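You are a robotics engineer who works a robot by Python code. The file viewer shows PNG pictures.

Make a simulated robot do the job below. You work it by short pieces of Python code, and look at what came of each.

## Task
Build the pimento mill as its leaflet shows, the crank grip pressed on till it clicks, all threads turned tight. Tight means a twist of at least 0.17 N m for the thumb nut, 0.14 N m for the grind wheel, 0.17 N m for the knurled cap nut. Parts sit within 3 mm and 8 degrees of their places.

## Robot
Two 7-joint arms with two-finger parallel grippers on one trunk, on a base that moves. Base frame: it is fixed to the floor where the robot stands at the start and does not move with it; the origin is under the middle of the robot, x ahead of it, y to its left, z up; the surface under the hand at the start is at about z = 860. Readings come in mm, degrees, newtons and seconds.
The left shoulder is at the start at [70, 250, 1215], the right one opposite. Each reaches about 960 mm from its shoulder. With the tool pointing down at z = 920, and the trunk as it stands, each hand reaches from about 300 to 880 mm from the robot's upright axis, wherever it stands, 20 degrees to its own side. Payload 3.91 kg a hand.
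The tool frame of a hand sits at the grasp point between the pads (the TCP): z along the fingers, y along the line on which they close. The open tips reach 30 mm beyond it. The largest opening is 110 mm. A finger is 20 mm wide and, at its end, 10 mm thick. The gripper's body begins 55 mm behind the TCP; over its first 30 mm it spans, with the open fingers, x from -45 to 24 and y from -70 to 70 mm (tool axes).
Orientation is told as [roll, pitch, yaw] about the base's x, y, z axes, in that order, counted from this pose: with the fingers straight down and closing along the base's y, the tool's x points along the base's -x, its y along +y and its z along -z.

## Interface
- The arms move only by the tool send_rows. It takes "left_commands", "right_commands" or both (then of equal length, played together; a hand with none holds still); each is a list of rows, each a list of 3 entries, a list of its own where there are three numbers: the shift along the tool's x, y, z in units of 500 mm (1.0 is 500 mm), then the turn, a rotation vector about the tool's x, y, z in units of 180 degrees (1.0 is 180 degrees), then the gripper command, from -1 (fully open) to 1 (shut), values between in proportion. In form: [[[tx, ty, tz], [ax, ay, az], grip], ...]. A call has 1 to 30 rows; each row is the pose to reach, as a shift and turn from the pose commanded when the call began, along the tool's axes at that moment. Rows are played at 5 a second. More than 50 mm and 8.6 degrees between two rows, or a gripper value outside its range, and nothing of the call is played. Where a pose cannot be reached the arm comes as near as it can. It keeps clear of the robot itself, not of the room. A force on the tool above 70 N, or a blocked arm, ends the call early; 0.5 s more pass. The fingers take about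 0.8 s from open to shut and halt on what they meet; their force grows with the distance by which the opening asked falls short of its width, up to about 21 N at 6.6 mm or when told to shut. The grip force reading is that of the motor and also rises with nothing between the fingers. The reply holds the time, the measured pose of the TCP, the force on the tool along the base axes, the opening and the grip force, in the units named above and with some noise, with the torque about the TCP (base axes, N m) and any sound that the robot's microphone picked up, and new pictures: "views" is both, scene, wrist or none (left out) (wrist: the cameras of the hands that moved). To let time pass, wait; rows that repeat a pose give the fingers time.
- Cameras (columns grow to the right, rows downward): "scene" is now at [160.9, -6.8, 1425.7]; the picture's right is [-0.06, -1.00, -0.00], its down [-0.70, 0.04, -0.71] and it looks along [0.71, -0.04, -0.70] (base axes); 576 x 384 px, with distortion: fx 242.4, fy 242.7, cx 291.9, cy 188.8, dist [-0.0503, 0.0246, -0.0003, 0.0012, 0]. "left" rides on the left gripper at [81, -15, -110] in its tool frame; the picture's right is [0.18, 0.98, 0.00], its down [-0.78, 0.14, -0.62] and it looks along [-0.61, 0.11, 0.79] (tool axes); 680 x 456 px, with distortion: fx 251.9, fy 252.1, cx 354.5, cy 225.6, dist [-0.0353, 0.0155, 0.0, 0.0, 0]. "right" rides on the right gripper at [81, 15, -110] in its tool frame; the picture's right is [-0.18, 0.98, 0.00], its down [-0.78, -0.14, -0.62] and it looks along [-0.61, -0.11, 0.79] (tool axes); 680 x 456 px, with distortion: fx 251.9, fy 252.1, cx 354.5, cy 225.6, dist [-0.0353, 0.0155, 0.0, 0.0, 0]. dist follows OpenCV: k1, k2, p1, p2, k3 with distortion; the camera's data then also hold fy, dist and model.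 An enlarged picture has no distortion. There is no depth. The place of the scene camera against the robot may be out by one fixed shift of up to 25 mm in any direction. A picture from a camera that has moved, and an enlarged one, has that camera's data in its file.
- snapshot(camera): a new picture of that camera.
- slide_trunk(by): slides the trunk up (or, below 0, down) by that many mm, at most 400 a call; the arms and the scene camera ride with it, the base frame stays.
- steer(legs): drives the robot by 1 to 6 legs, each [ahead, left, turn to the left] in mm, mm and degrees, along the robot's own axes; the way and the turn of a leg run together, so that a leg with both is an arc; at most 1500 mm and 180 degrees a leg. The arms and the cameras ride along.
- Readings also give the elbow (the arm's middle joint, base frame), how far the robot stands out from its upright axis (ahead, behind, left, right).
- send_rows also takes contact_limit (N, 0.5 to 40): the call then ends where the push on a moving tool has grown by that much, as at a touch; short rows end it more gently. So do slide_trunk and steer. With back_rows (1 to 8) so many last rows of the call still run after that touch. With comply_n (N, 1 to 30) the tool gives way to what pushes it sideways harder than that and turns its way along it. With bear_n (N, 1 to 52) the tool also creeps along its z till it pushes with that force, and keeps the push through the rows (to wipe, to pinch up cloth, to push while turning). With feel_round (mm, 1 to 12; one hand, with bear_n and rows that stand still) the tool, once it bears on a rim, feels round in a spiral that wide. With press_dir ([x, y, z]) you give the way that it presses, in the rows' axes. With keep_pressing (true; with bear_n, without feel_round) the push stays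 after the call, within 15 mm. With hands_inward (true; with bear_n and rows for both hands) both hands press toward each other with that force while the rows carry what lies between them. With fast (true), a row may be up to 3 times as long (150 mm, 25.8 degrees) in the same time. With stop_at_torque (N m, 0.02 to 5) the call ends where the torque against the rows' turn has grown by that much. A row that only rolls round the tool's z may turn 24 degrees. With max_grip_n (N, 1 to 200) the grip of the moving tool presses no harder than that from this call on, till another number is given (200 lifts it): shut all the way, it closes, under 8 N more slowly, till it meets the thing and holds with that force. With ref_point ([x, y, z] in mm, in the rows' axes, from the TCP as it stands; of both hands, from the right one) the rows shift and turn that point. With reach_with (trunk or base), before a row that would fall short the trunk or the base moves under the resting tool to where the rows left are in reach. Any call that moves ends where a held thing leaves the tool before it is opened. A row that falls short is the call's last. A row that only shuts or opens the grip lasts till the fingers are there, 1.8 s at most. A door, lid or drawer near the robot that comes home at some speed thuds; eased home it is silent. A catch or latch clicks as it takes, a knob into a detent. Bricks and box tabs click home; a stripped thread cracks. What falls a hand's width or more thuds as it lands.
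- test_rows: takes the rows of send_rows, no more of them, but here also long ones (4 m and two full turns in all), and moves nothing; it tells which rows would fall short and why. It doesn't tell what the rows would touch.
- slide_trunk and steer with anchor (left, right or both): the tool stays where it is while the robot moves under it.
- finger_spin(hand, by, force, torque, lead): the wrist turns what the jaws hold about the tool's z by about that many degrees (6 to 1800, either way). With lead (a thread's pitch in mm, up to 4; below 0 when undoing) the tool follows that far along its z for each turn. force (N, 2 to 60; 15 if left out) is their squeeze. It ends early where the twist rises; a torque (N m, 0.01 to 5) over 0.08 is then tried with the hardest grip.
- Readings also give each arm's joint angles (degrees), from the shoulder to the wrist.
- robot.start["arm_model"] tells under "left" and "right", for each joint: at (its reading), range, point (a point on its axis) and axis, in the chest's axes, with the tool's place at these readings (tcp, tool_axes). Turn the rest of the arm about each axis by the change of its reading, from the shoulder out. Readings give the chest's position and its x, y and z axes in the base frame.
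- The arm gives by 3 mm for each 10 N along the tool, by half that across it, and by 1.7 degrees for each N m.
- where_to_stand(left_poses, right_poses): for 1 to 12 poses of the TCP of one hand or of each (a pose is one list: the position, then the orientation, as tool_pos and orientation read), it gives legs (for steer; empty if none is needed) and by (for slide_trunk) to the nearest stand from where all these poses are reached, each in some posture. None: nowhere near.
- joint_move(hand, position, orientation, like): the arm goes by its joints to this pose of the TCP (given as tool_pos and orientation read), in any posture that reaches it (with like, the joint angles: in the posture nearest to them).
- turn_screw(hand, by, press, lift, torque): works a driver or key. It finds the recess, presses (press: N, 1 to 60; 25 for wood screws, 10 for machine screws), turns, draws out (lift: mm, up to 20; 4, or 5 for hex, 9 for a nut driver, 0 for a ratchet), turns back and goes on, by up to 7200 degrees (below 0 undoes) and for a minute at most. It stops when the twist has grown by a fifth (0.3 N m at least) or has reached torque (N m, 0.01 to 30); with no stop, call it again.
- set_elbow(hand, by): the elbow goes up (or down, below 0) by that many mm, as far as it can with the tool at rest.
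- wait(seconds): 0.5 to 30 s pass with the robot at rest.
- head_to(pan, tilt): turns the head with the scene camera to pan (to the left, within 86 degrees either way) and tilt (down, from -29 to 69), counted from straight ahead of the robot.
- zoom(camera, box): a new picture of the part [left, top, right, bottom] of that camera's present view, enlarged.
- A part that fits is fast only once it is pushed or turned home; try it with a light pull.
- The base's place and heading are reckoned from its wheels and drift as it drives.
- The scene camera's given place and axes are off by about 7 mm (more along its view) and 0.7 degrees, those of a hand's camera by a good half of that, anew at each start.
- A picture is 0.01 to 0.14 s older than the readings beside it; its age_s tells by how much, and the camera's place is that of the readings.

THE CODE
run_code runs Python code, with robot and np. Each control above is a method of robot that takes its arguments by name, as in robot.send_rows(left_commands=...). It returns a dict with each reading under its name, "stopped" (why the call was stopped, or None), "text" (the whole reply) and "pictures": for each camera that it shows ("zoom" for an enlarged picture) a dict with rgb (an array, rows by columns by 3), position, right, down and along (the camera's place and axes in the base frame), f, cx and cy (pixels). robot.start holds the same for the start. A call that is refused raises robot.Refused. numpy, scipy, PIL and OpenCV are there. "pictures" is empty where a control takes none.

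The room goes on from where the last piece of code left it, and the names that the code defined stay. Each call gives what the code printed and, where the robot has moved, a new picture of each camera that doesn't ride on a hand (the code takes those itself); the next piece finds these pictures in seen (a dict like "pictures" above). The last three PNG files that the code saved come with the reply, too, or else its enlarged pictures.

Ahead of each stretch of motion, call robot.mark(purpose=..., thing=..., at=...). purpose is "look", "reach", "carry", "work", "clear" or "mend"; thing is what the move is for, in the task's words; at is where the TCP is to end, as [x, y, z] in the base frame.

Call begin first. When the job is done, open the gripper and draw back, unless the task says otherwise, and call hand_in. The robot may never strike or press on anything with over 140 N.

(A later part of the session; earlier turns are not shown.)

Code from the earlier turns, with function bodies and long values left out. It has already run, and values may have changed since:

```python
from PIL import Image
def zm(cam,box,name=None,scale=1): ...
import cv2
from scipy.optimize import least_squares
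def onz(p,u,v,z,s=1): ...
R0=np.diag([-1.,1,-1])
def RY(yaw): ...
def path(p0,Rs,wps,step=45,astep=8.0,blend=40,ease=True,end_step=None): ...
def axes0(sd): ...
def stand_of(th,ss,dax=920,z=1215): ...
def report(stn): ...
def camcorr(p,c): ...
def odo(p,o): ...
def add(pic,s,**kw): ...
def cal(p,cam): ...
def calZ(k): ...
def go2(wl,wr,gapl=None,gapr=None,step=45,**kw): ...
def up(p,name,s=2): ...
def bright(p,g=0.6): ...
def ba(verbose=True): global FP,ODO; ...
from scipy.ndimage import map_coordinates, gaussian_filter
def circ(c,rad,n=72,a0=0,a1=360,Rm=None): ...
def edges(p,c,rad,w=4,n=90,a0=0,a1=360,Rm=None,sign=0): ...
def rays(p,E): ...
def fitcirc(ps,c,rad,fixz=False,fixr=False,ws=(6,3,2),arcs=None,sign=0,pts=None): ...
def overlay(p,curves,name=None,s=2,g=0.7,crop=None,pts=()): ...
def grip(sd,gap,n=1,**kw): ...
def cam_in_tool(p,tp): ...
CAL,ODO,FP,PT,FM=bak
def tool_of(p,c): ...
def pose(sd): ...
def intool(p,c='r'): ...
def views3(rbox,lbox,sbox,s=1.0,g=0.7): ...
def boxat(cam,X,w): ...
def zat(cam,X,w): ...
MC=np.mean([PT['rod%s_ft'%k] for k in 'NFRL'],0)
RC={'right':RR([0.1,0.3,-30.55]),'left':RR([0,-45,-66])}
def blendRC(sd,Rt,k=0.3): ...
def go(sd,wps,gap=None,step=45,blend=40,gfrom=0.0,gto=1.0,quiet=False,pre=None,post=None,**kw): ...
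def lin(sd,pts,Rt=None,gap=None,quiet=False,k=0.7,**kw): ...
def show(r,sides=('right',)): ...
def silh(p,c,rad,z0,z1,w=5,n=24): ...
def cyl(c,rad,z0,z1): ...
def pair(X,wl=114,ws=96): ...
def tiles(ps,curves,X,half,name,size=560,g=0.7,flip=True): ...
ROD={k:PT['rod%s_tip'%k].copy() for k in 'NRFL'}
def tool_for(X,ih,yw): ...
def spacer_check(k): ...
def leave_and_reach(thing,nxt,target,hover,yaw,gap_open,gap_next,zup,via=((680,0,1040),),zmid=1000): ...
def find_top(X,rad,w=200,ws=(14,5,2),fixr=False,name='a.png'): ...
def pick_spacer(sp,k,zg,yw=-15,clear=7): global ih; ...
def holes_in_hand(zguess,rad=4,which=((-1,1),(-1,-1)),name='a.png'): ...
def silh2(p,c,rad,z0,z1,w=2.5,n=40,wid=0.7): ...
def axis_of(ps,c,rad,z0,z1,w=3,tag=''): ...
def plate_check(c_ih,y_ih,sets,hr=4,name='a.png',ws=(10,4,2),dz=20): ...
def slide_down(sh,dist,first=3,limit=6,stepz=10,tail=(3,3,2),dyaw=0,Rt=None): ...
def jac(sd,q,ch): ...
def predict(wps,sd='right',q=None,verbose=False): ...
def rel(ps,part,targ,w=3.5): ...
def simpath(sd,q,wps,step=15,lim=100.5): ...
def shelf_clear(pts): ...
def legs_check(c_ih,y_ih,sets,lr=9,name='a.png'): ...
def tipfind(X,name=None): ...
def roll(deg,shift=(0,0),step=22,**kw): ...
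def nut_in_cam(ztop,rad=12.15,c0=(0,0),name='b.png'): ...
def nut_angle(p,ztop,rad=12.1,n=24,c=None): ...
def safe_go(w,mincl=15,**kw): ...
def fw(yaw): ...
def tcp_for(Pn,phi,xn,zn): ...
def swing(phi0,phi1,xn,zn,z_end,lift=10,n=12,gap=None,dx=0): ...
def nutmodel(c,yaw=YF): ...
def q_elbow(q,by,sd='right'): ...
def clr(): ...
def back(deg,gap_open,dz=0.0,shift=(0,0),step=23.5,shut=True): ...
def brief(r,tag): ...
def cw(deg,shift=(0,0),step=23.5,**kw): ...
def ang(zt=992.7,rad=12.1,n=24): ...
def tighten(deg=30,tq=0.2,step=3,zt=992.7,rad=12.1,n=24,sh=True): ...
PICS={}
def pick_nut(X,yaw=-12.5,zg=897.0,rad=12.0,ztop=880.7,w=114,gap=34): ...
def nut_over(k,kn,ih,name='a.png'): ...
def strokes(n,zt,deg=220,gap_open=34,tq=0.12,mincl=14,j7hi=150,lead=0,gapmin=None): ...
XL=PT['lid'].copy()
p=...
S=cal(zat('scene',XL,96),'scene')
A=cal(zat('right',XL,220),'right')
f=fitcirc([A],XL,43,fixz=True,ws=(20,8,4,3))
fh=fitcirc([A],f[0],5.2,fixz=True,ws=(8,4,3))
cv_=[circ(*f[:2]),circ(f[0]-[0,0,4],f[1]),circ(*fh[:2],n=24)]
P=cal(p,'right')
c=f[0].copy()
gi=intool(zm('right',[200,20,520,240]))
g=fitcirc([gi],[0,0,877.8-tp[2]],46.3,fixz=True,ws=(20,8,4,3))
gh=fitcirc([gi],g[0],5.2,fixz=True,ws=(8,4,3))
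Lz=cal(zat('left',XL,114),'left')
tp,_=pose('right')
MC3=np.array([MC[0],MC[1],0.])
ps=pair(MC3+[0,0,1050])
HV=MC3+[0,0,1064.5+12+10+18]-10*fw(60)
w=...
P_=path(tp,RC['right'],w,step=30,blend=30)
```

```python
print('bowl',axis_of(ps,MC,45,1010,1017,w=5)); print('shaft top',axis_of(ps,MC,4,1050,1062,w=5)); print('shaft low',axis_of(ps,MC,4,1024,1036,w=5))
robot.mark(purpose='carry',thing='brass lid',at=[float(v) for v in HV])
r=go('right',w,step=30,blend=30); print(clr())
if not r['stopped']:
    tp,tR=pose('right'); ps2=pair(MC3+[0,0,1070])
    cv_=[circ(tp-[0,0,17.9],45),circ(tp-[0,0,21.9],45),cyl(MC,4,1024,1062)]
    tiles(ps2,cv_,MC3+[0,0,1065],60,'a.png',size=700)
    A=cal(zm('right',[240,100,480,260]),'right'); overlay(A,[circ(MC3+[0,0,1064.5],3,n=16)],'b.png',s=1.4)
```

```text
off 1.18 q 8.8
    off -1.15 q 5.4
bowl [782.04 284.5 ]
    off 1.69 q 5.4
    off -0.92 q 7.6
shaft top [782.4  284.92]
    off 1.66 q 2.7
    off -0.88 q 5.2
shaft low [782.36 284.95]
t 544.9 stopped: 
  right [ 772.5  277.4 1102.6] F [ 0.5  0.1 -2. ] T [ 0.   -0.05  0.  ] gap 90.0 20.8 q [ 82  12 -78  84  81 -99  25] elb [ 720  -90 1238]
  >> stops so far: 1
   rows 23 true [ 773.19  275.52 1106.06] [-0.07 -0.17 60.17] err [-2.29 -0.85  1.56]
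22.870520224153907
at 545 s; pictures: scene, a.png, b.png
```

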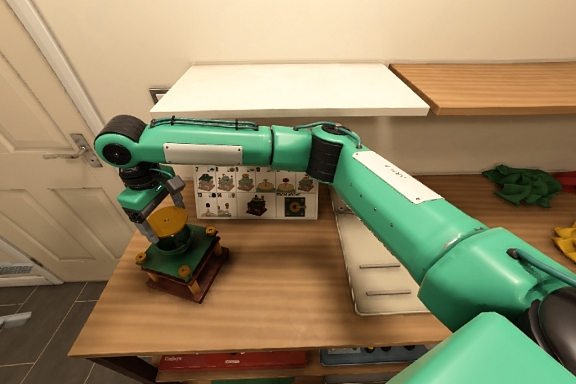

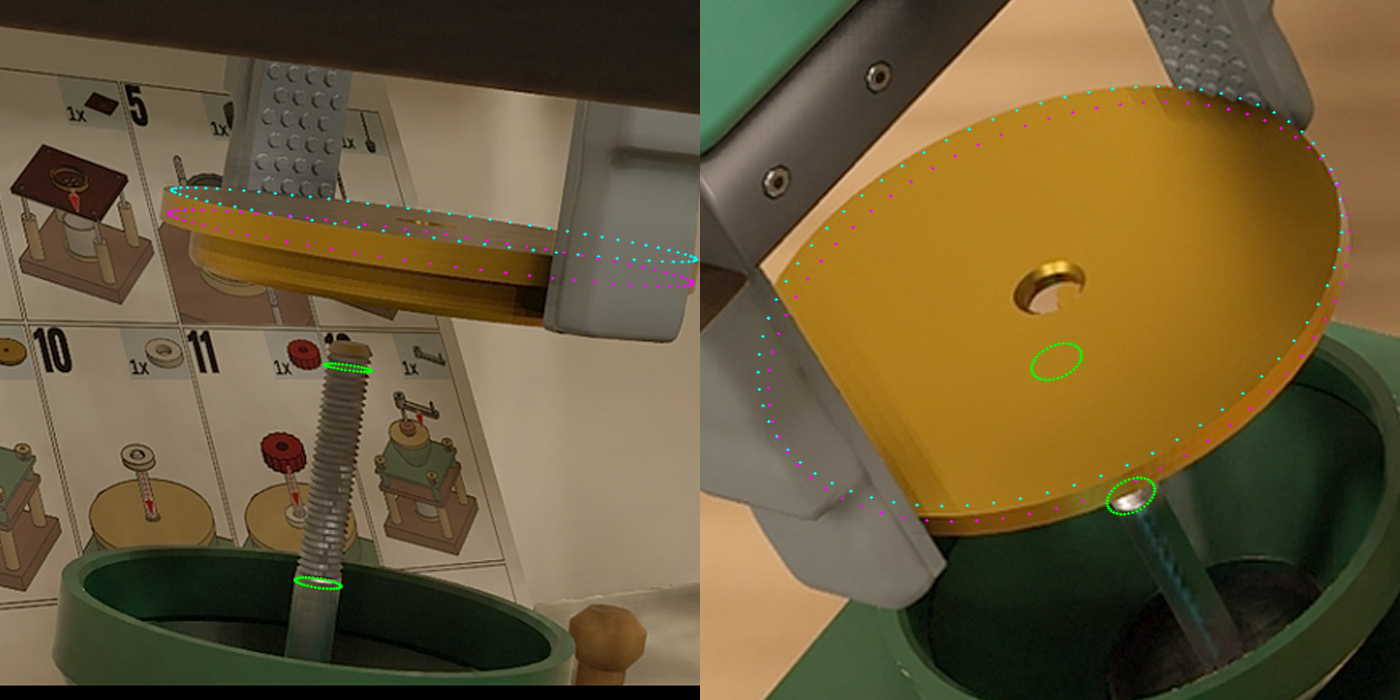

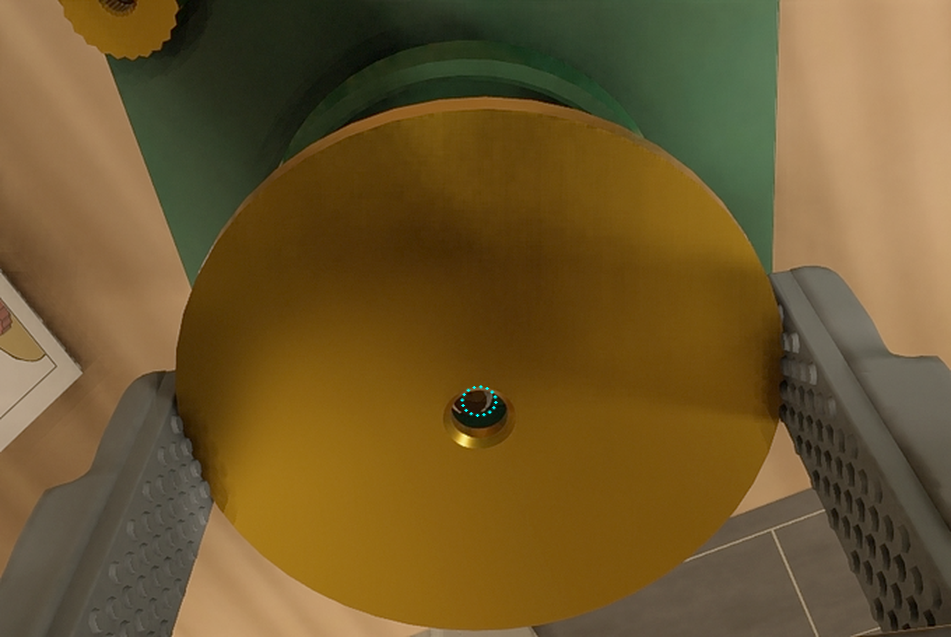

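```python
for zt in (tp[2]-17.9,tp[2]-19.4):
    g=fitcirc([A],[tp[0],tp[1],zt],45.5,fixz=True,ws=(12,6,3)); print('lid',g,g[0]-tp)
Z=cal(zat('right',tp-[0,0,17.9],60),'right')
gh=fitcirc([Z],g[0]+[0,0,1.5],5.2,fixz=True,ws=(12,6,3),arcs=[(-50,170)]); print('hole',gh)
overlay(Z,[circ(MC3+[0,0,1064.5],3,n=16),circ(*gh[:2],n=36)],'b.png',s=1.4,g=0.5)
for k in 'NRLF':
    X=ROD[k]*[1,1,0]+[0,0,992.7]
    try: p2=cal(zat('right',X,114),'right'); f2=fitcirc([p2],X,12.1,fixz=True,ws=(20,8,4,3)); print(k,f2,f2[0]-X)
    except Exception as e: print(k,e)
Lw=cal(zat('left',MC3+[0,0,1070],150),'left')
for rad in (45,45.5,46,46.5): print(rad,silh2(Lw,tp,rad,tp[2]-21,tp[2]-18.5,4))
print('skirt',[ (rad,silh2(Lw,tp,rad,tp[2]-27,tp[2]-23,4)) for rad in (40,40.5,41)])
print('shaft',silh2(Lw,MC,4,1050,1062,4),'bowl',silh2(Lw,MC,45,1010,1017,4))
Sx=ps2[1]; fl=fitcirc([Sx],[tp[0],tp[1],tp[2]-17.9],5.2,fixz=True,ws=(12,6,3)); print('scene hole',fl)
```

```text
lid (array([ 772.95,  275.02, 1088.16]), np.float64(46.0380332455704), 0.213, 79) [ -0.24  -0.5  -17.9 ]
lid (array([ 773.57,  275.79, 1086.66]), np.float64(46.59910204227293), 0.215, 79) [  0.39   0.27 -19.4 ]
hole (array([ 773.19,  275.85, 1088.16]), np.float64(5.563402111958261), 0.015, 81)
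N (array([696.58, 260.79, 992.7 ]), np.float64(12.08667289500731), 0.206, 88) [ 1.   -2.55  0.  ]
R (array([803.23, 198.2 , 992.7 ]), np.float64(12.120587528147587), 0.19, 88) [ 1.28 -1.89  0.  ]
L (array([759.23, 371.23, 992.7 ]), np.float64(12.627616917874066), 0.098, 25) [0.1  1.35 0.  ]
F (array([865.42, 306.34, 992.7 ]), np.float64(12.1), nan, 0) [0. 0. 0.]
45 (np.float64(0.7968249095687339), array([0.91, 0.41, 0.  ]), np.float64(5.0280875879767954))
45.5 (np.float64(0.9701584423221997), array([0.91, 0.41, 0.  ]), np.float64(9.177361972020547))
46 (np.float64(0.4795900016600917), array([0.91, 0.41, 0.  ]), np.float64(8.580577045677824))
46.5 (np.float64(2.0215457474506167), array([0.91, 0.41, 0.  ]), np.float64(6.861230601353372))
skirt [(40, (np.float64(0.7477467877387592), array([0.91, 0.41, 0.  ]), np.float64(2.094291281211619))), (40.5, (np.float64(-3.682211073667838), array([0.91, 0.41, 0.  ]), np.float64(4.375601468025424))), (41, (np.float64(-3.491377426779917), array([0.91, 0.41, 0.  ]), np.float64(5.751642606534033)))]
shaft (np.float64(0.04381886289334273), array([0.9 , 0.43, 0.  ]), np.float64(15.267886276221487)) bowl (np.float64(-0.9393928350763984), array([0.9 , 0.43, 0.  ]), np.float64(6.475037388614249))
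scene hole (array([ 774.31,  276.17, 1088.16]), np.float64(1.5142901717601644), 0.172, 78)
at 545 s; pictures: b.png
```

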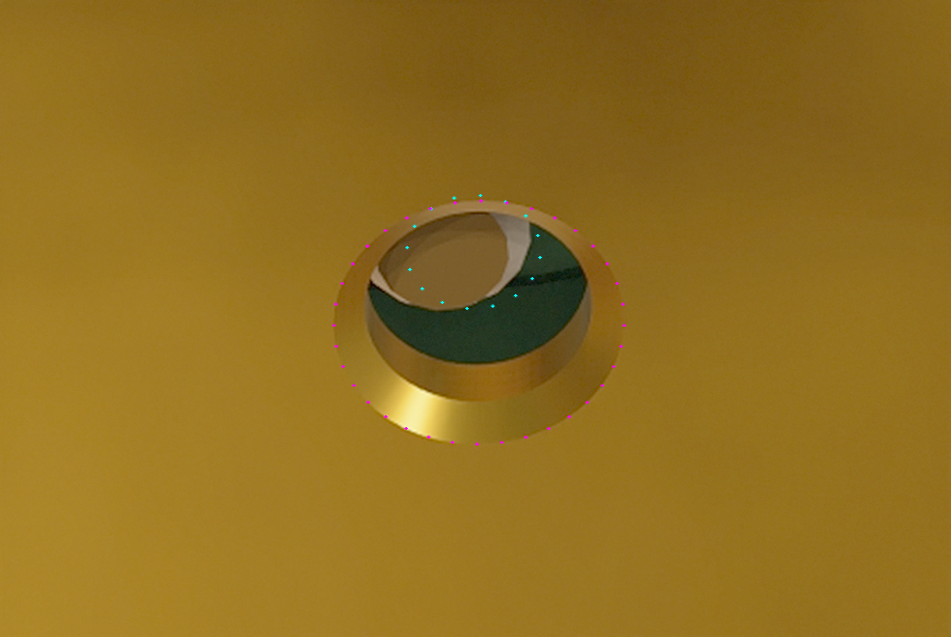

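```python
robot.mark(purpose='carry',thing='brass lid',at=[781.5,283.5,1040.5])
r=slide_down([8.3,7.9],66,first=4,limit=5,stepz=7,tail=(3,3,2),Rt=RY(60))
Lw=cal(zat('left',MC3+[0,0,1025],150),'left'); Sx=cal(zat('scene',MC3+[0,0,1025],96),'scene'); tiles([Lw,Sx],[],MC3+[0,0,1025],65,'a.png',size=700)
```

```text
t 548.4 stopped: stopped in row 10 (right hand): the force on the tool changed by as much as was asked; the commanded pose now 
  right [ 781.1  283.8 1047.3] F [-0.6  0.4  0.7] T [ 0.02  0.07 -0.04] gap 90.0 20.8 q [ 78  11 -80  80  77 -95  23] elb [ 715  -83 1210]
  >> stops so far: 1
   true [ 781.2   283.83 1050.42] [ 0.06 -0.1  60.17]
   went 55.638336004424445
at 548 s; pictures: scene, a.png
```

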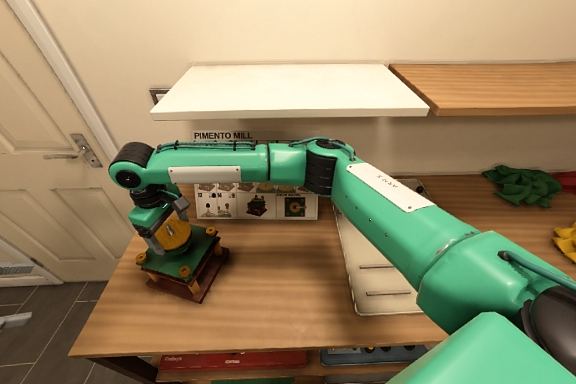

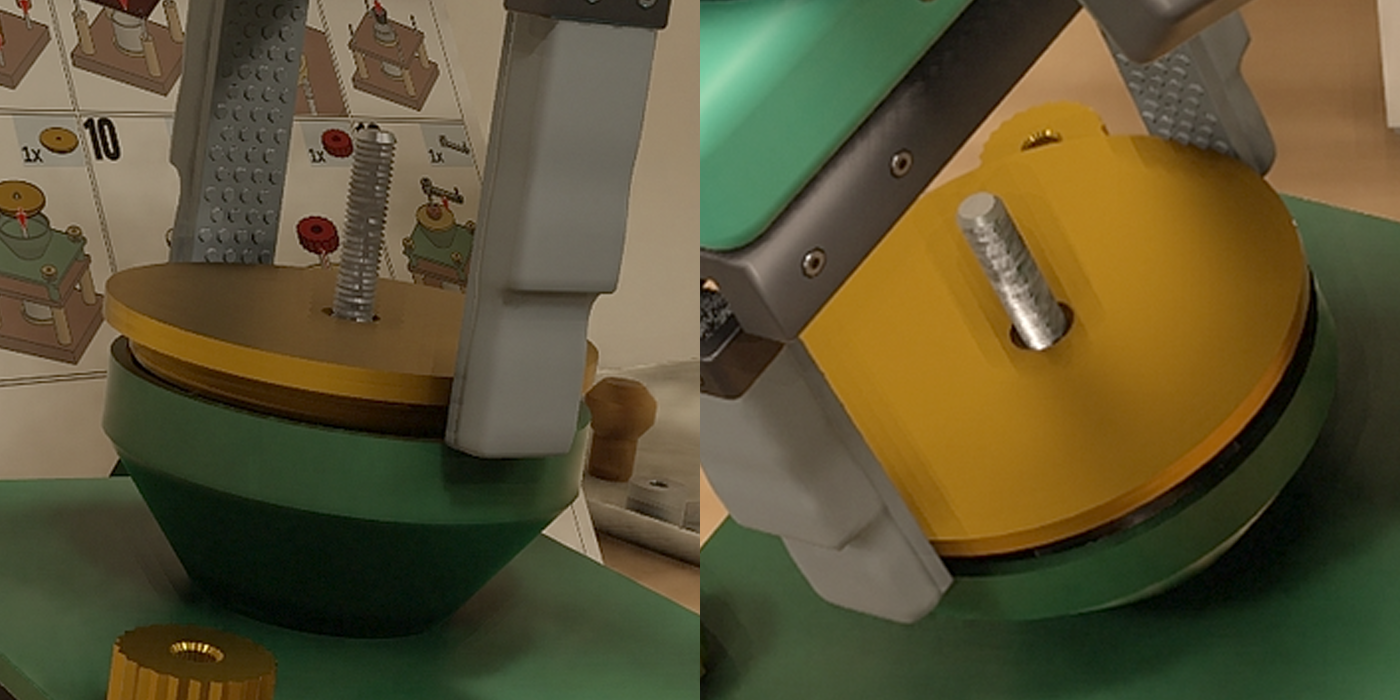

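```python
robot.mark(purpose='clear',thing='brass lid',at=[781.2,283.8,1050])
r=grip('right',99)
Lw=cal(zat('left',MC3+[0,0,1025],150),'left'); Sx=cal(zat('scene',MC3+[0,0,1025],96),'scene'); tiles([Lw,Sx],[],MC3+[0,0,1025],65,'a.png',size=700)
```

```text
t 549.0 stopped: 
  right [ 781.   284.  1047.3] F [ 0.1 -0.3  0. ] T [-0.01 -0.01 -0.01] gap 98.8 0.0 q [ 78  11 -80  80  77 -95  23] elb [ 715  -83 1210]
  >> stops so far: 1
at 549 s; pictures: scene, a.png
```

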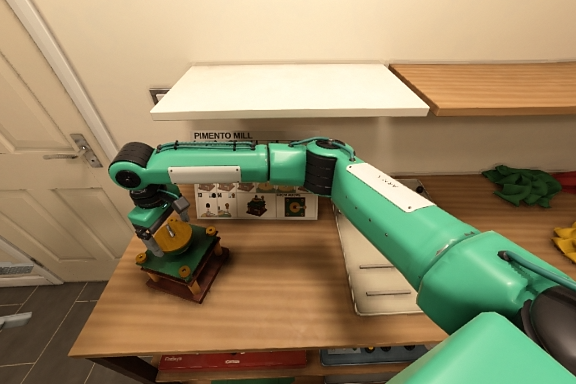

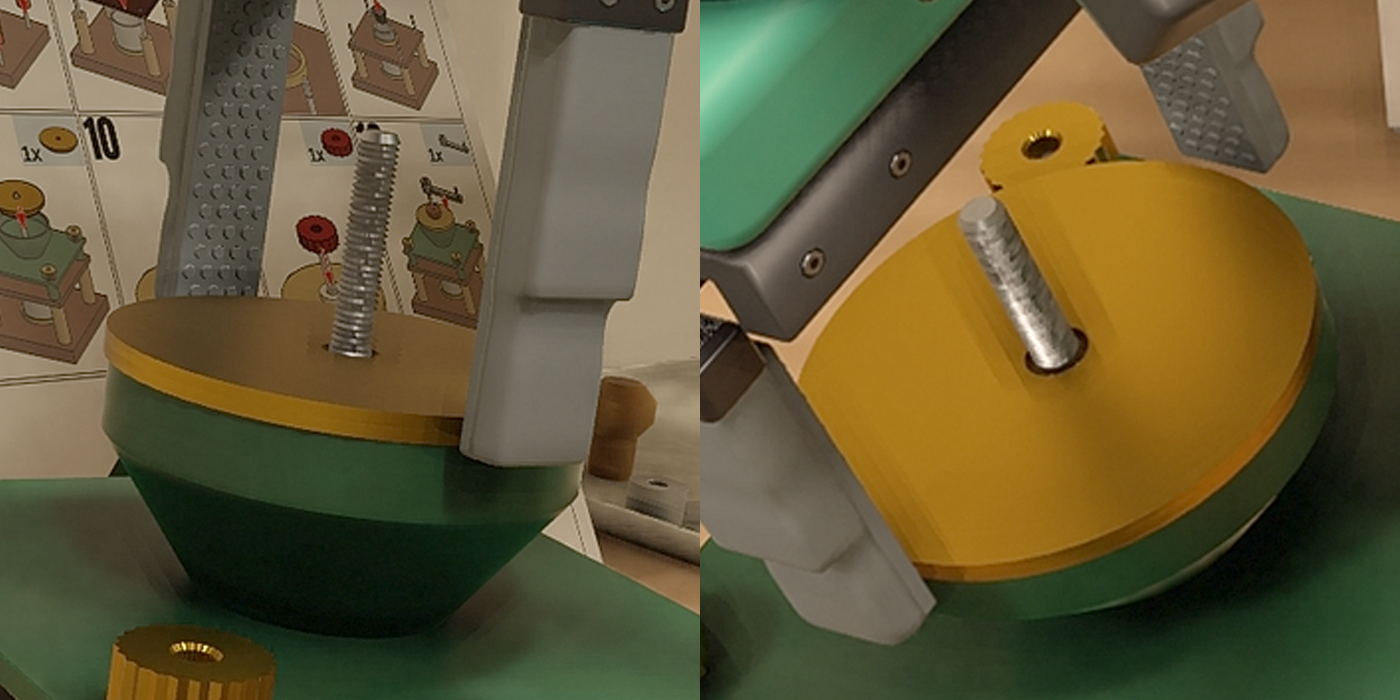

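```python
tp,tR=pose('right')
A=cal(zm('right',[240,90,480,260]),'right'); g=fitcirc([A],[781.5,283.8,1022.5],45.5,fixz=True,ws=(12,6,3)); print('lid',g)
Z=cal(zat('right',np.array([781.5,283.8,1045]),160),'right')
for k in 'NR':
    X=ROD[k]*[1,1,0]+[0,0,992.7]; p2=cal(zat('right',X,114),'right'); f2=fitcirc([p2],X,12.1,fixz=True,ws=(20,8,4,3)); print(k,f2)
zs=np.arange(1022,1068,2.); overlay(Z,[circ([g[0][0],g[0][1],1022.5],5.5,n=24),circ([g[0][0],g[0][1],1064.5],3,n=16),circ([g[0][0],g[0][1],1066],3,n=16)],'b.png',s=1.4)
PICS['shaft_top']=Z
XW=PT['washer'].copy(); b=-fw(60)
w=[((tp[0],tp[1],1064),None),(tp*[1,1,0]+b*100+[0,0,1064],None),((690,60,1030),RY(40)),((650,-280,960),RY(-5)),((XW[0],XW[1],945),RY(-12.5)),((XW[0],XW[1],915),None)]
q,cl=predict(w)
if cl>15:
    robot.mark(purpose='reach',thing='white washer',at=[float(XW[0]),float(XW[1]),896])
    r=go('right',w,gap=40,gfrom=0.35,gto=0.9,blend=20)
    A=cal(zat('right',XW,114),'right'); f=fitcirc([A],XW,11,fixz=True,ws=(20,8,4,3)); print(f)
    S=cal(zat('scene',XW,96),'scene')
    tiles([A,S],[circ(*f[:2]),circ(f[0]*[1,1,0]+[0,0,865.3],f[1])],f[0],22,'a.png',size=650)
```

```text
lid (array([ 781.26,  285.29, 1022.5 ]), np.float64(46.788963827603496), 0.072, 90)
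N (array([695.73, 261.58, 992.7 ]), np.float64(12.149486285205247), 0.141, 70)
R (array([802.96, 198.83, 992.7 ]), np.float64(12.160516838934972), 0.162, 78)
end q [ 51. 100. -89. 118.  77. -54.  50.] elbow [ 392. -522. 1326.] min shelf clearance 31 at [ 737.  205. 1063.] elbow there [ 716. -162. 1210.] min elbow z 1193
t 553.7 stopped: 
  right [ 642.1 -355.5  910.8] F [-0.1  0.2  0. ] T [-0.01  0.01  0.05] gap 40.8 0.0 q [ 51 100 -89 118  76 -54  50] elb [ 393 -525 1324]
  >> stops so far: 1
   rows 18 true [ 642.58 -357.27  914.16] [  0.04   0.16 -12.08] err [ 3.41 -1.67 -0.84]
(array([ 640.27, -356.98,  869.73]), np.float64(12.114267555370114), 0.028, 90)
at 554 s; pictures: scene, b.png, a.png
```

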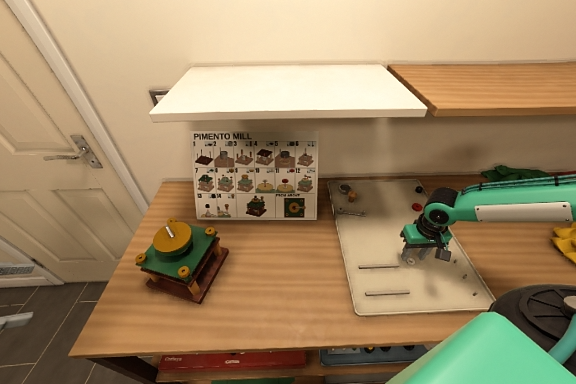

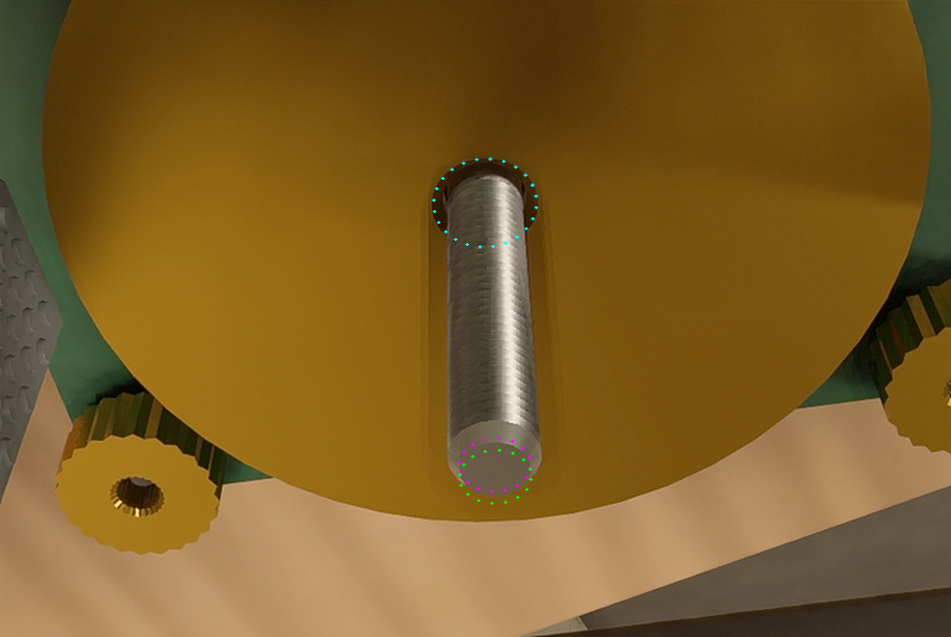

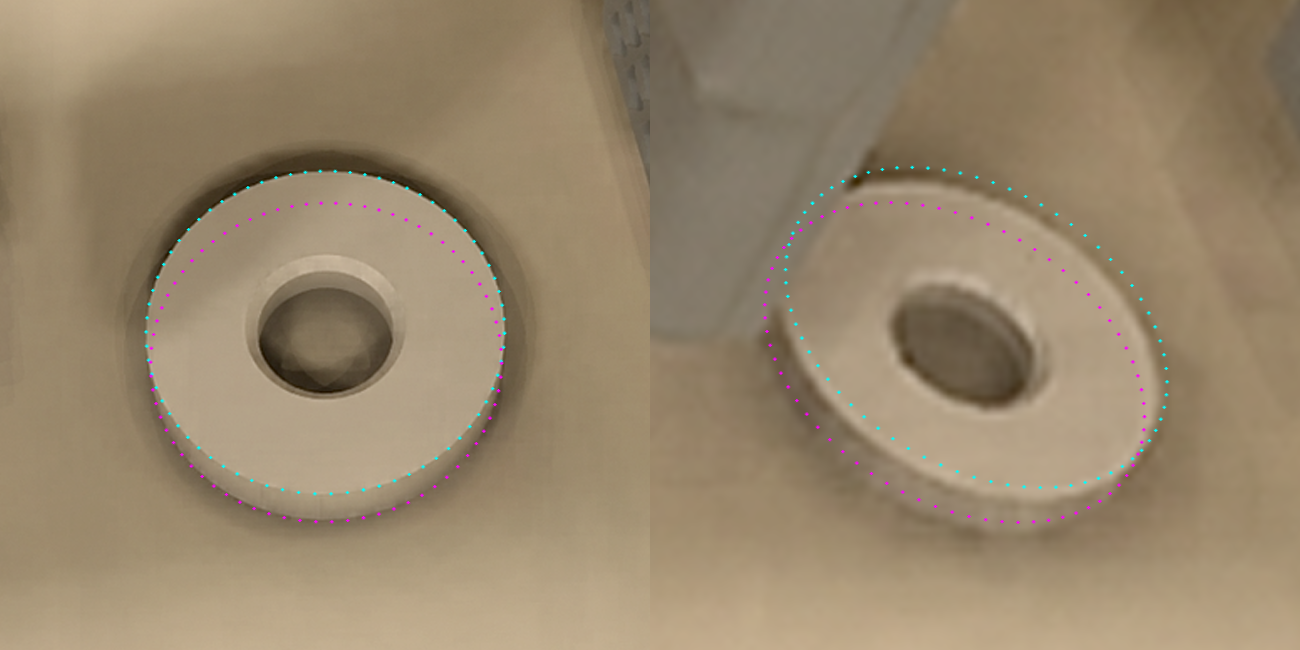

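```python
c=f[0].copy()
r=lin('right',[(c[0],c[1],z) for z in (909,903,899,897,895.5,894,893)],Rt=RY(-12.5),gap=34,contact_limit=2.5)
r=grip('right',None)
gi=intool(zm('right',[300,130,420,230])); tp,_=pose('right')
g=fitcirc([gi],[0,0,-26],12.0,fixz=True,ws=(20,8,4,3)); print('in hand',g,'z by pose',869.5-tp[2]); overlay(gi,[circ(*g[:2])],'a.png',s=1.2)
SHF=np.array([781.3,284.2,1065.3])
for yw in (-12.5,30):
    HV=SHF+[0,0,30+14]-0*fw(yw)
    w=[((tp[0],tp[1],925),None),((650,-150,955),None),((670,70,1020),RY(yw)),((695,175,1085),None),((740,240,1108),None),(HV,None)]
    _,cl=predict(w)
```

```text
t 555.5 stopped: stopped in row 6 (right hand): the force on the tool changed by as much as was asked; the commanded pose now l
  right [ 640.  -355.8  894. ] F [ 0.3  0.4 -0.7] T [-0.02 -0.01 -0.01] gap 33.7 0.1 q [ 50  98 -90 117  74 -52  52] elb [ 403 -521 1320]
  >> stops so far: 1
   true [ 639.67 -355.58  895.86] [ -0.05  -0.1  -12.56]
t 556.1 stopped: 
  right [ 640.1 -355.6  894.3] F [-0.5  0.2 -0.7] T [-0.02  0.04 -0.01] gap 22.5 20.9 q [ 50  98 -90 117  74 -52  52] elb [ 403 -521 1320]
  >> stops so far: 1
in hand (array([  0.01,   0.01, -26.  ]), np.float64(12.043468263151652), 0.08, 83) z by pose -26.58455569307887
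end q [ 82.  10. -78.  79.  80. -99.  95.] elbow [ 717.  -76. 1243.] min shelf clearance 20 at [ 742.  241. 1106.] elbow there [ 719. -123. 1233.] min elbow z 1181
end q [ 82.  10. -78.  79.  81. -99.  53.] elbow [ 717.  -77. 1245.] min shelf clearance 18 at [ 733.  230. 1104.] elbow there [ 719. -136. 1232.] min elbow z 1190
at 556 s; pictures: scene, a.png
```

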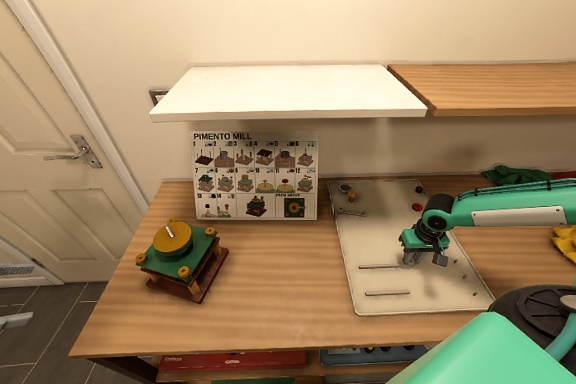

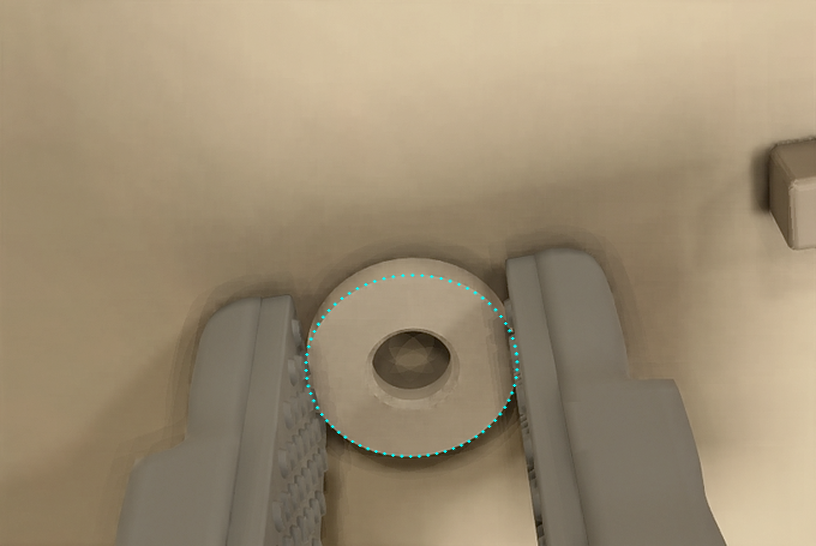

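```python
HV=SHF+[0,0,30+12]+7*fw(-12.5)
w=[((tp[0],tp[1],925),None),((650,-150,950),None),((670,70,1015),None),((690,180,1085),None),((730,250,1106),None),(HV,None)]
_,cl=predict(w); print(len(path(tp,RC['right'],w,step=30,blend=30)))
def shaft_over(ih,rad,th,name='a.png',ztip=1065.3,ws=(8,4,3),box=[300,130,420,230],arcs=None):
    """part in hand (top centre ih, radius, thickness) against the shaft tip"""
    tp,tR=pose('right')
    gi=intool(zm('right',box)); g=fitcirc([gi],ih,rad,fixz=True,ws=ws,arcs=arcs); top=tp+tR@R0@g[0]; bot=top+th*tR[:,2]; print('in hand',g,'bottom',bot)
    Z=cal(zat('right',SHF,114),'right'); best=None
    for dx in np.arange(-2,2.1,1):
        for dy in np.arange(-2,2.1,1):
            try: f=fitcirc([Z],SHF+[dx,dy,0],2.9,fixz=True,ws=(5,2))
            except Exception: continue
            if 2.6<f[1]<3.2 and f[3]>50 and (best is None or f[2]<best[2]): best=f
    A=cal(zat('right',SHF*[1,1,0]+[0,0,1024],230),'right'); l=fitcirc([A],SHF*[1,1,0]+[0,0,1024],46,fixz=True,ws=(12,6,3)); print('tip',best,'lid',l)
    L=cal(zat('left',SHF+[0,0,5],114),'left')
    ob,lat,q=silh2(L,SHF,4,1050,1062,4); oa,_,qa=silh2(L,bot,rad,bot[2]+0.8,top[2]-0.8,4)
    T=best[0] if best else l[0]
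    print('left need %.2f (q %.1f %.1f)'%((SHF+ob*lat-bot-oa*lat)@lat,qa,q),'hand tip says %.2f'%((T-bot)@lat),'lid says %.2f'%((l[0]-bot)@lat),lat)
    ims=[]
    for pp,cv_,X,h in((Z,[circ(*best[:2],n=24)] if best else [],SHF,16),(A,[circ(*l[:2])],l[0],55),(L,[cyl(bot+oa*lat,rad,bot[2],top[2]),cyl(SHF+ob*lat,4,1050,1062)],SHF+[0,0,5],28)):
        tiles([pp],cv_,X,h,name,size=440); ims.append(np.array(Image.open(name)))
    Image.fromarray(np.hstack(ims)).save(name)
    print('shift tip',T-bot,'lid',l[0]-bot); return T-bot,l[0]-bot
if cl>15:
    robot.mark(purpose='carry',thing='white washer',at=[float(v) for v in HV])
    r=go('right',w,step=30,blend=30); print(clr())
    if not r['stopped']: sh=shaft_over([0,0,-26.2],12.05,4)
```

```text
end q [ 82.  10. -78.  78.  80. -99.  95.] elbow [ 717.  -77. 1243.] min shelf clearance 23 at [ 738.  252. 1105.] elbow there [ 719. -113. 1232.] min elbow z 1179
27
t 562.0 stopped: 
  right [ 787.2  283.  1105.7] F [0.1 0.8 0.5] T [ 0.02 -0.03  0.  ] gap 22.0 21.0 q [ 84  11 -79  80  82 -98  96] elb [ 723  -81 1249]
  >> stops so far: 1
   rows 27 true [ 786.53  282.37 1109.23] [ -0.15  -0.2  -12.71] err [-1.61 -0.31  1.93]
20.74619718472357
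in hand (array([  0.08,   0.07, -26.2 ]), np.float64(12.102526414493276), 0.098, 83) bottom [ 786.71  282.32 1079.03]
tip (array([ 780.67,  284.06, 1065.3 ]), np.float64(2.941359641217534), 0.024, 55) lid (array([ 780.43,  283.85, 1024.  ]), np.float64(45.989102427839036), 0.06, 74)
left need -4.47 (q 4.6 5.3) hand tip says -4.69 lid says -5.00 [0.9  0.43 0.  ]
shift tip [ -6.04   1.74 -13.73] lid [ -6.28   1.53 -55.03]
at 562 s; pictures: scene, a.png
```

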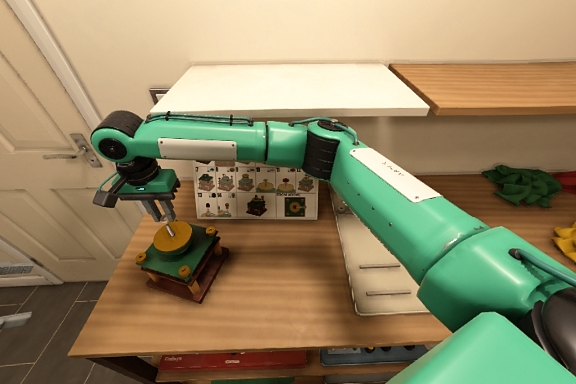

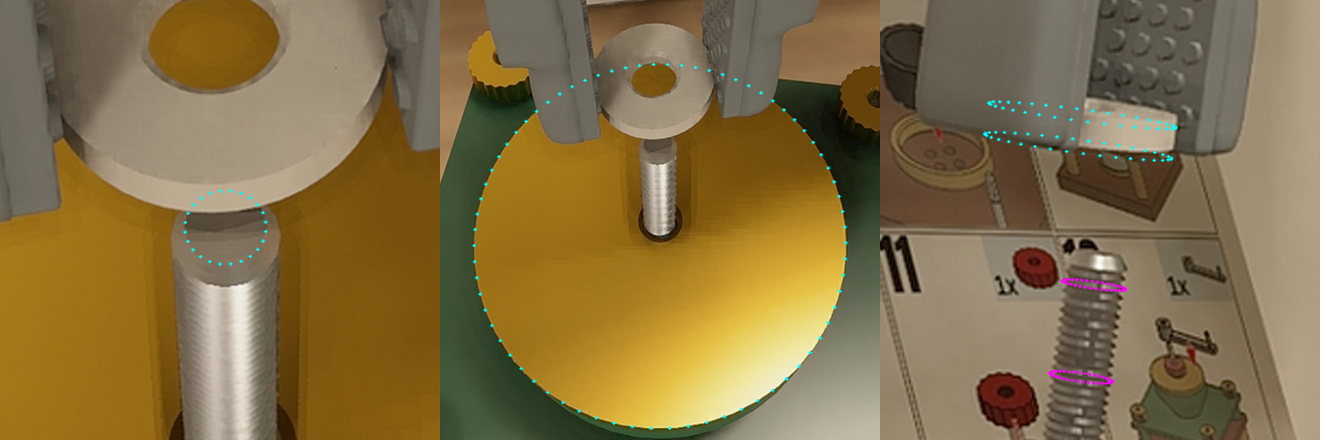

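```python
robot.mark(purpose='carry',thing='white washer',at=[780.6,284,1054])
r=slide_down([-6.0,1.7],56,first=3,limit=4,stepz=7,tail=(3,2,2),Rt=RY(-12.5))
Lw=cal(zat('left',MC3+[0,0,1040],114),'left'); Sx=cal(zat('scene',MC3+[0,0,1035],96),'scene'); tiles([Lw,Sx],[],MC3+[0,0,1040],40,'a.png',size=600)
```

```text
t 565.4 stopped: stopped in row 11 (right hand): the force on the tool changed by as much as was asked; the commanded pose now 
  right [ 782.2  286.5 1053.1] F [ 0.2 -1.3  0.3] T [-0.01 -0.02 -0.04] gap 22.0 20.6 q [ 79  11 -81  80  78 -95  96] elb [ 715  -81 1218]
  >> stops so far: 1
   true [ 781.02  286.46 1053.86] [ -0.12  -0.16 -12.62]
   went 55.365198837430626
at 565 s; pictures: scene, a.png
```

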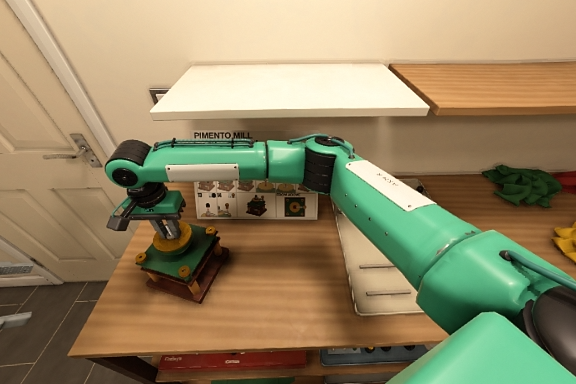

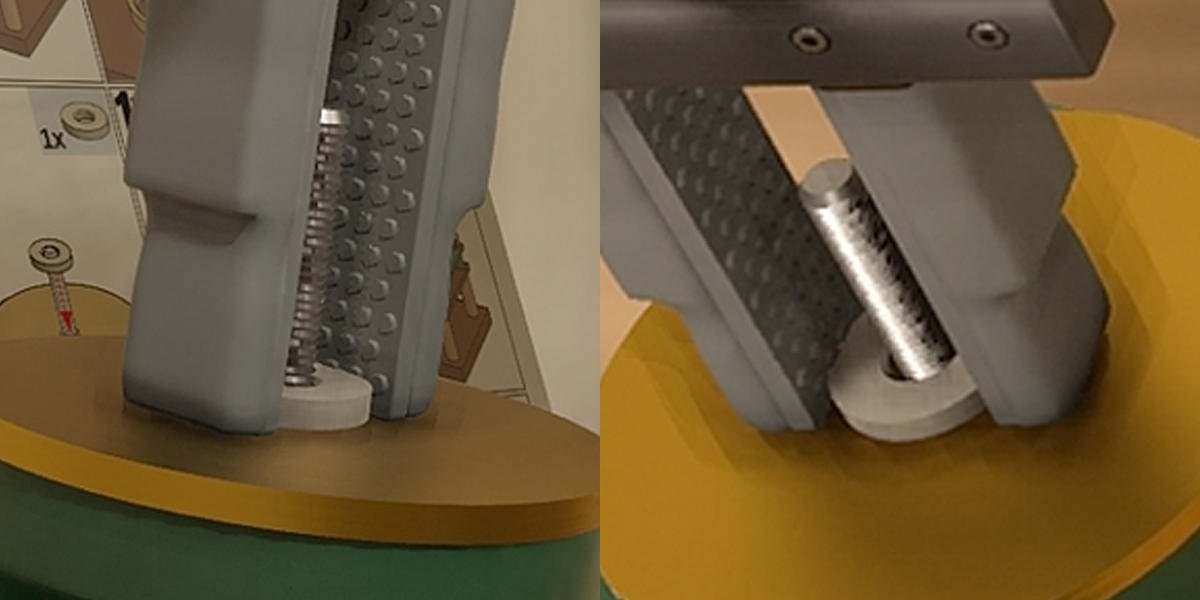

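```python
tp,_=pose('right'); XG=PT['wheel'].copy(); b=-fw(-12.5)
w=[((tp[0],tp[1],1066),None),(tp*[1,1,0]+b*55+[0,0,1068],None),((690,120,1045),None),((720,-200,965),None),((XG[0]-10,XG[1]+15,945),None),((XG[0],XG[1],918),None)]
q,cl=predict(w)
if cl>15:
    robot.mark(purpose='clear',thing='white washer',at=[float(v) for v in w[1][0]]); grip('right',38)
    robot.mark(purpose='reach',thing='red grind wheel',at=[float(XG[0]),float(XG[1]),897])
    r=go('right',w,gap=54,gfrom=0.35,gto=0.9,blend=14)
    A=cal(zat('right',XG,114),'right'); f=fitcirc([A],XG,17,fixz=True,ws=(30,12,6,4)); print(f)
    S=cal(zat('scene',XG,96),'scene')
    tiles([A,S],[circ(*f[:2]),circ(f[0]*[1,1,0]+[0,0,865.3],f[1])],f[0],28,'a.png',size=650)
    PICS['cap3']=cal(zat('right',np.array([900,-572,880.]),114),'right')
    p=robot.snapshot(camera='right')['pictures']['right']; Image.fromarray(p['rgb']).save('b.png')
    Image.fromarray(np.hstack([zm('scene',b_)['rgb'] for b_ in([262,160,322,200],[186,186,246,226])])).save('c.png')
```

```text
end q [ 60.  83. -85.  70.  95. -65.  13.] elbow [ 487. -494. 1258.] min shelf clearance 34 at [ 708.  204. 1056.] elbow there [ 715. -163. 1207.] min elbow z 1202
t 566.7 stopped: 
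  right [ 780.6  284.8 1052.1] F [0.3 0.2 0.3] T [ 0.01 -0.01 -0.02] gap 38.2 0.1 q [ 79  11 -81  81  78 -95  96] elb [ 716  -84 1218]
  >> stops so far: 1
t 572.5 stopped: 
  right [ 826.5 -509.7  913.5] F [0.2 0.3 1. ] T [-0.02  0.01  0.  ] gap 54.3 0.0 q [ 55  83 -79  70  95 -66  13] elb [ 485 -498 1256]
  >> stops so far: 1
   rows 23 true [ 828.23 -509.01  916.32] [  0.35   0.14 -12.3 ] err [ 1.35  1.09 -1.68]
(array([ 826.78, -509.76,  874.78]), np.float64(18.29327913990418), 0.202, 54)
at 572 s; pictures: scene, a.png, b.png, c.png
```

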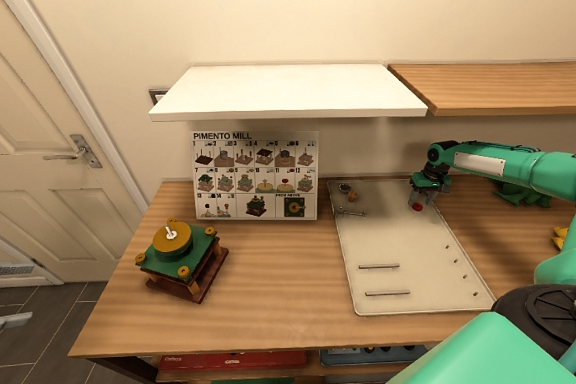

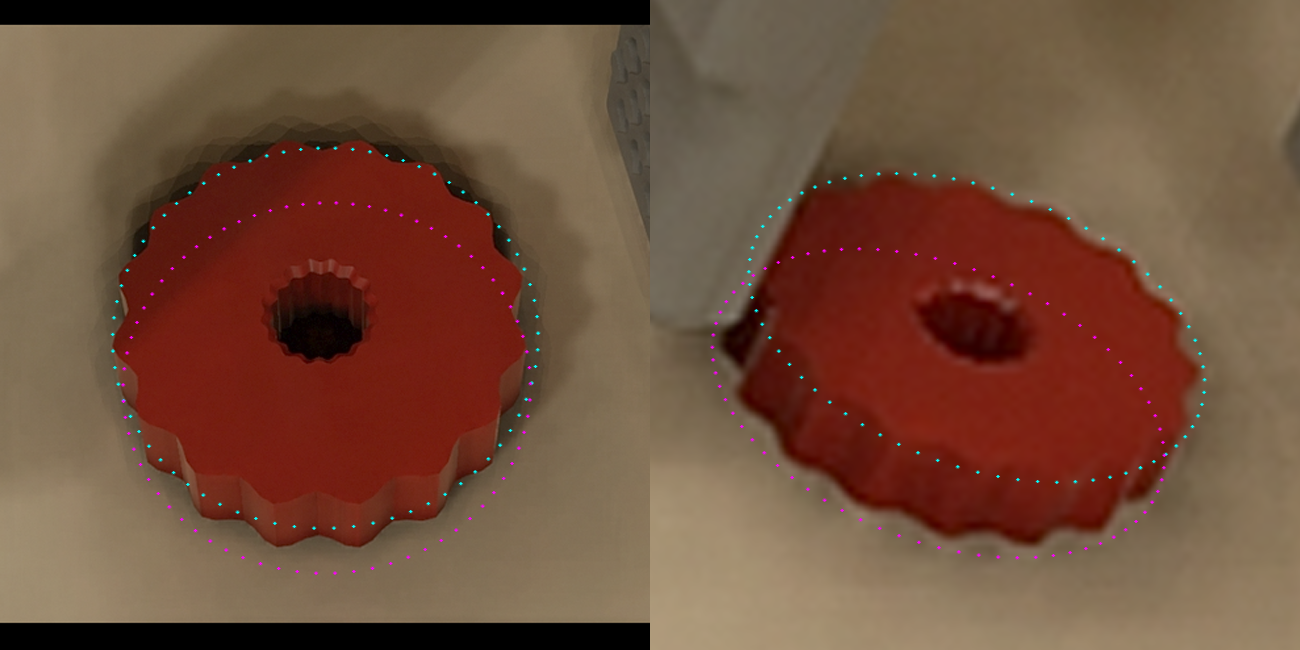

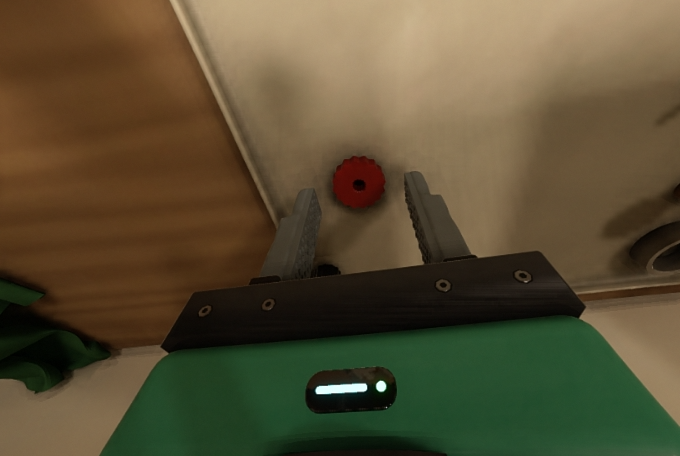

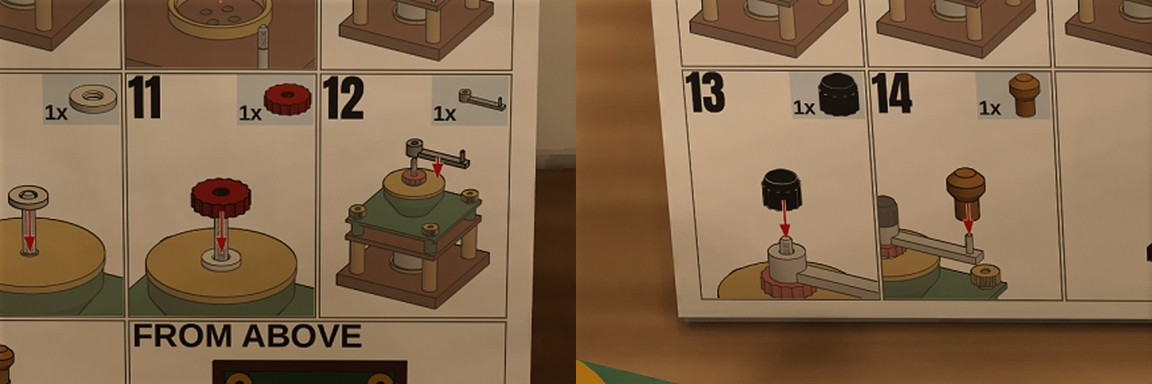

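```python
from scipy.optimize import minimize
def wheel_fit(p,c,th=10.0,rad=17.3,name=None,keep=None):
    """centre from the red outline: each outline ray grazes the toothed prism"""
    im=gaussian_filter(p['rgb'].astype(float),(0.8,0.8,0)); m=(im[...,0]>2.3*im[...,1])&(im[...,0]>25)
    cs,_=cv2.findContours(m.astype(np.uint8),cv2.RETR_EXTERNAL,cv2.CHAIN_APPROX_NONE); E=max(cs,key=len)[:,0,:].astype(float)[::3]
    D=rays(p,E); o=p['position']; c=np.array(c,float)
    def res(x):
        out=[]
        for z in np.linspace(c[2]-x[5],c[2],6):
            X=o+D*((z-o[2])/D[:,2])[:,None]-[x[0],x[1],0]; a=np.arctan2(X[:,1],X[:,0]); out.append(np.hypot(X[:,0],X[:,1])-(x[2]+x[3]*np.cos(16*a)+x[4]*np.sin(16*a)))
        return np.min(out,axis=0)
    s=least_squares(res,[c[0],c[1],rad,0.1,0.1,th],loss='cauchy',f_scale=0.3)
    x=s.x; cc=np.array([x[0],x[1],c[2]])
    if name: overlay(p,[circ(cc,x[2]),circ(cc-[0,0,x[5]],x[2]),circ(cc,4.8,n=24)],name,s=1.2)
    return cc,x[2],round(x[5],2),round(float(np.median(np.abs(s.fun))),3),round(np.degrees(np.arctan2(x[4],x[3]))/16,2)
f=wheel_fit(A,XG,name='a.png'); print(f)
```

```text
(array([ 828.5 , -509.96,  874.78]), np.float64(17.19939729032644), np.float64(9.45), 0.08, np.float64(10.91))
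at 572 s; pictures: a.png
```

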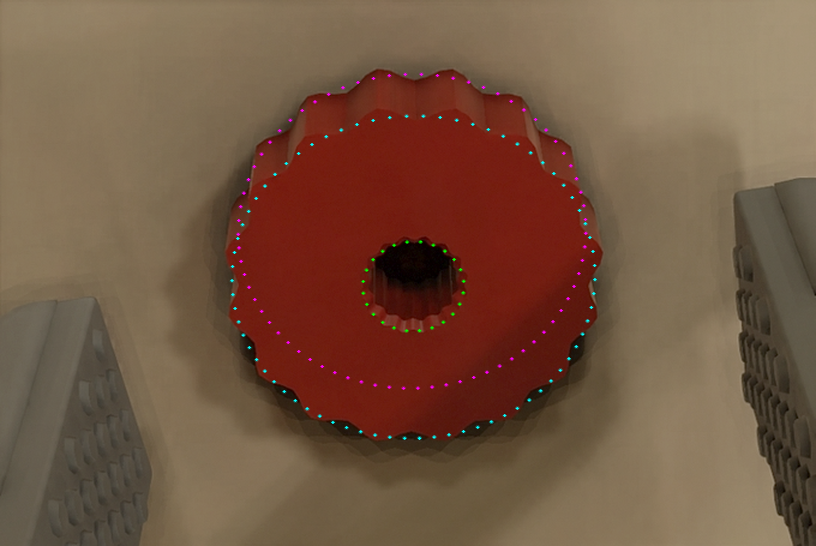

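```python
c=f[0].copy()
r=go('right',[((c[0],c[1],908),RY(-12.5)),((c[0],c[1],896.6),None)],step=10,blend=4,gap=46,post=(None,4))
gi=intool(zm('right',[290,120,430,230])); tp,_=pose('right')
g=wheel_fit(gi,[0,0,874.8-tp[2]],name='a.png'); print(g); WHI=g[0].copy()
for yw in (60,100,140):
    HV=SHF+[0,0,31.3+11]+10*fw(yw)
    w=[((tp[0],tp[1],930),None),((720,-250,950),RY(-12.5+(yw+12.5)*0.3)),((670,70,1015),RY(-12.5+(yw+12.5)*0.7)),((690,180,1085),RY(-12.5+(yw+12.5)*0.85)),((730,255,1107),RY(-12.5+(yw+12.5)*0.95)),(HV,RY(yw))]
    _,cl=predict(w)
```

```text
t 574.6 stopped: 
  right [ 828.1 -509.9  894. ] F [-0.5 -0.2  0.3] T [0.03 0.   0.  ] gap 35.1 21.4 q [ 53  82 -80  69  95 -64  13] elb [ 493 -494 1244]
  >> stops so far: 1
   rows 8 true [ 827.46 -510.36  895.31] [ -0.14  -0.05 -12.34] err [-1.05 -0.4  -1.29]
(array([ -1.03,   0.07, -20.51]), np.float64(17.028831455233444), np.float64(9.3), 0.098, np.float64(0.71))
end q [ 83.   9. -78.  77.  80. -99.  22.] elbow [ 716.  -67. 1245.] min shelf clearance 23 at [ 729.  248. 1104.] elbow there [ 720. -117. 1231.] min elbow z 1178
end q [ 83.   9. -78.  78.  81. -99. -17.] elbow [ 716.  -67. 1245.] min shelf clearance 22 at [ 726.  244. 1103.] elbow there [ 720. -121. 1231.] min elbow z 1181
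end q [ 83.   9. -79.  80.  82. -98. -56.] elbow [ 718.  -72. 1249.] min shelf clearance 18 at [ 722.  239. 1102.] elbow there [ 720. -127. 1234.] min elbow z 1184
at 575 s; pictures: scene, a.png
```

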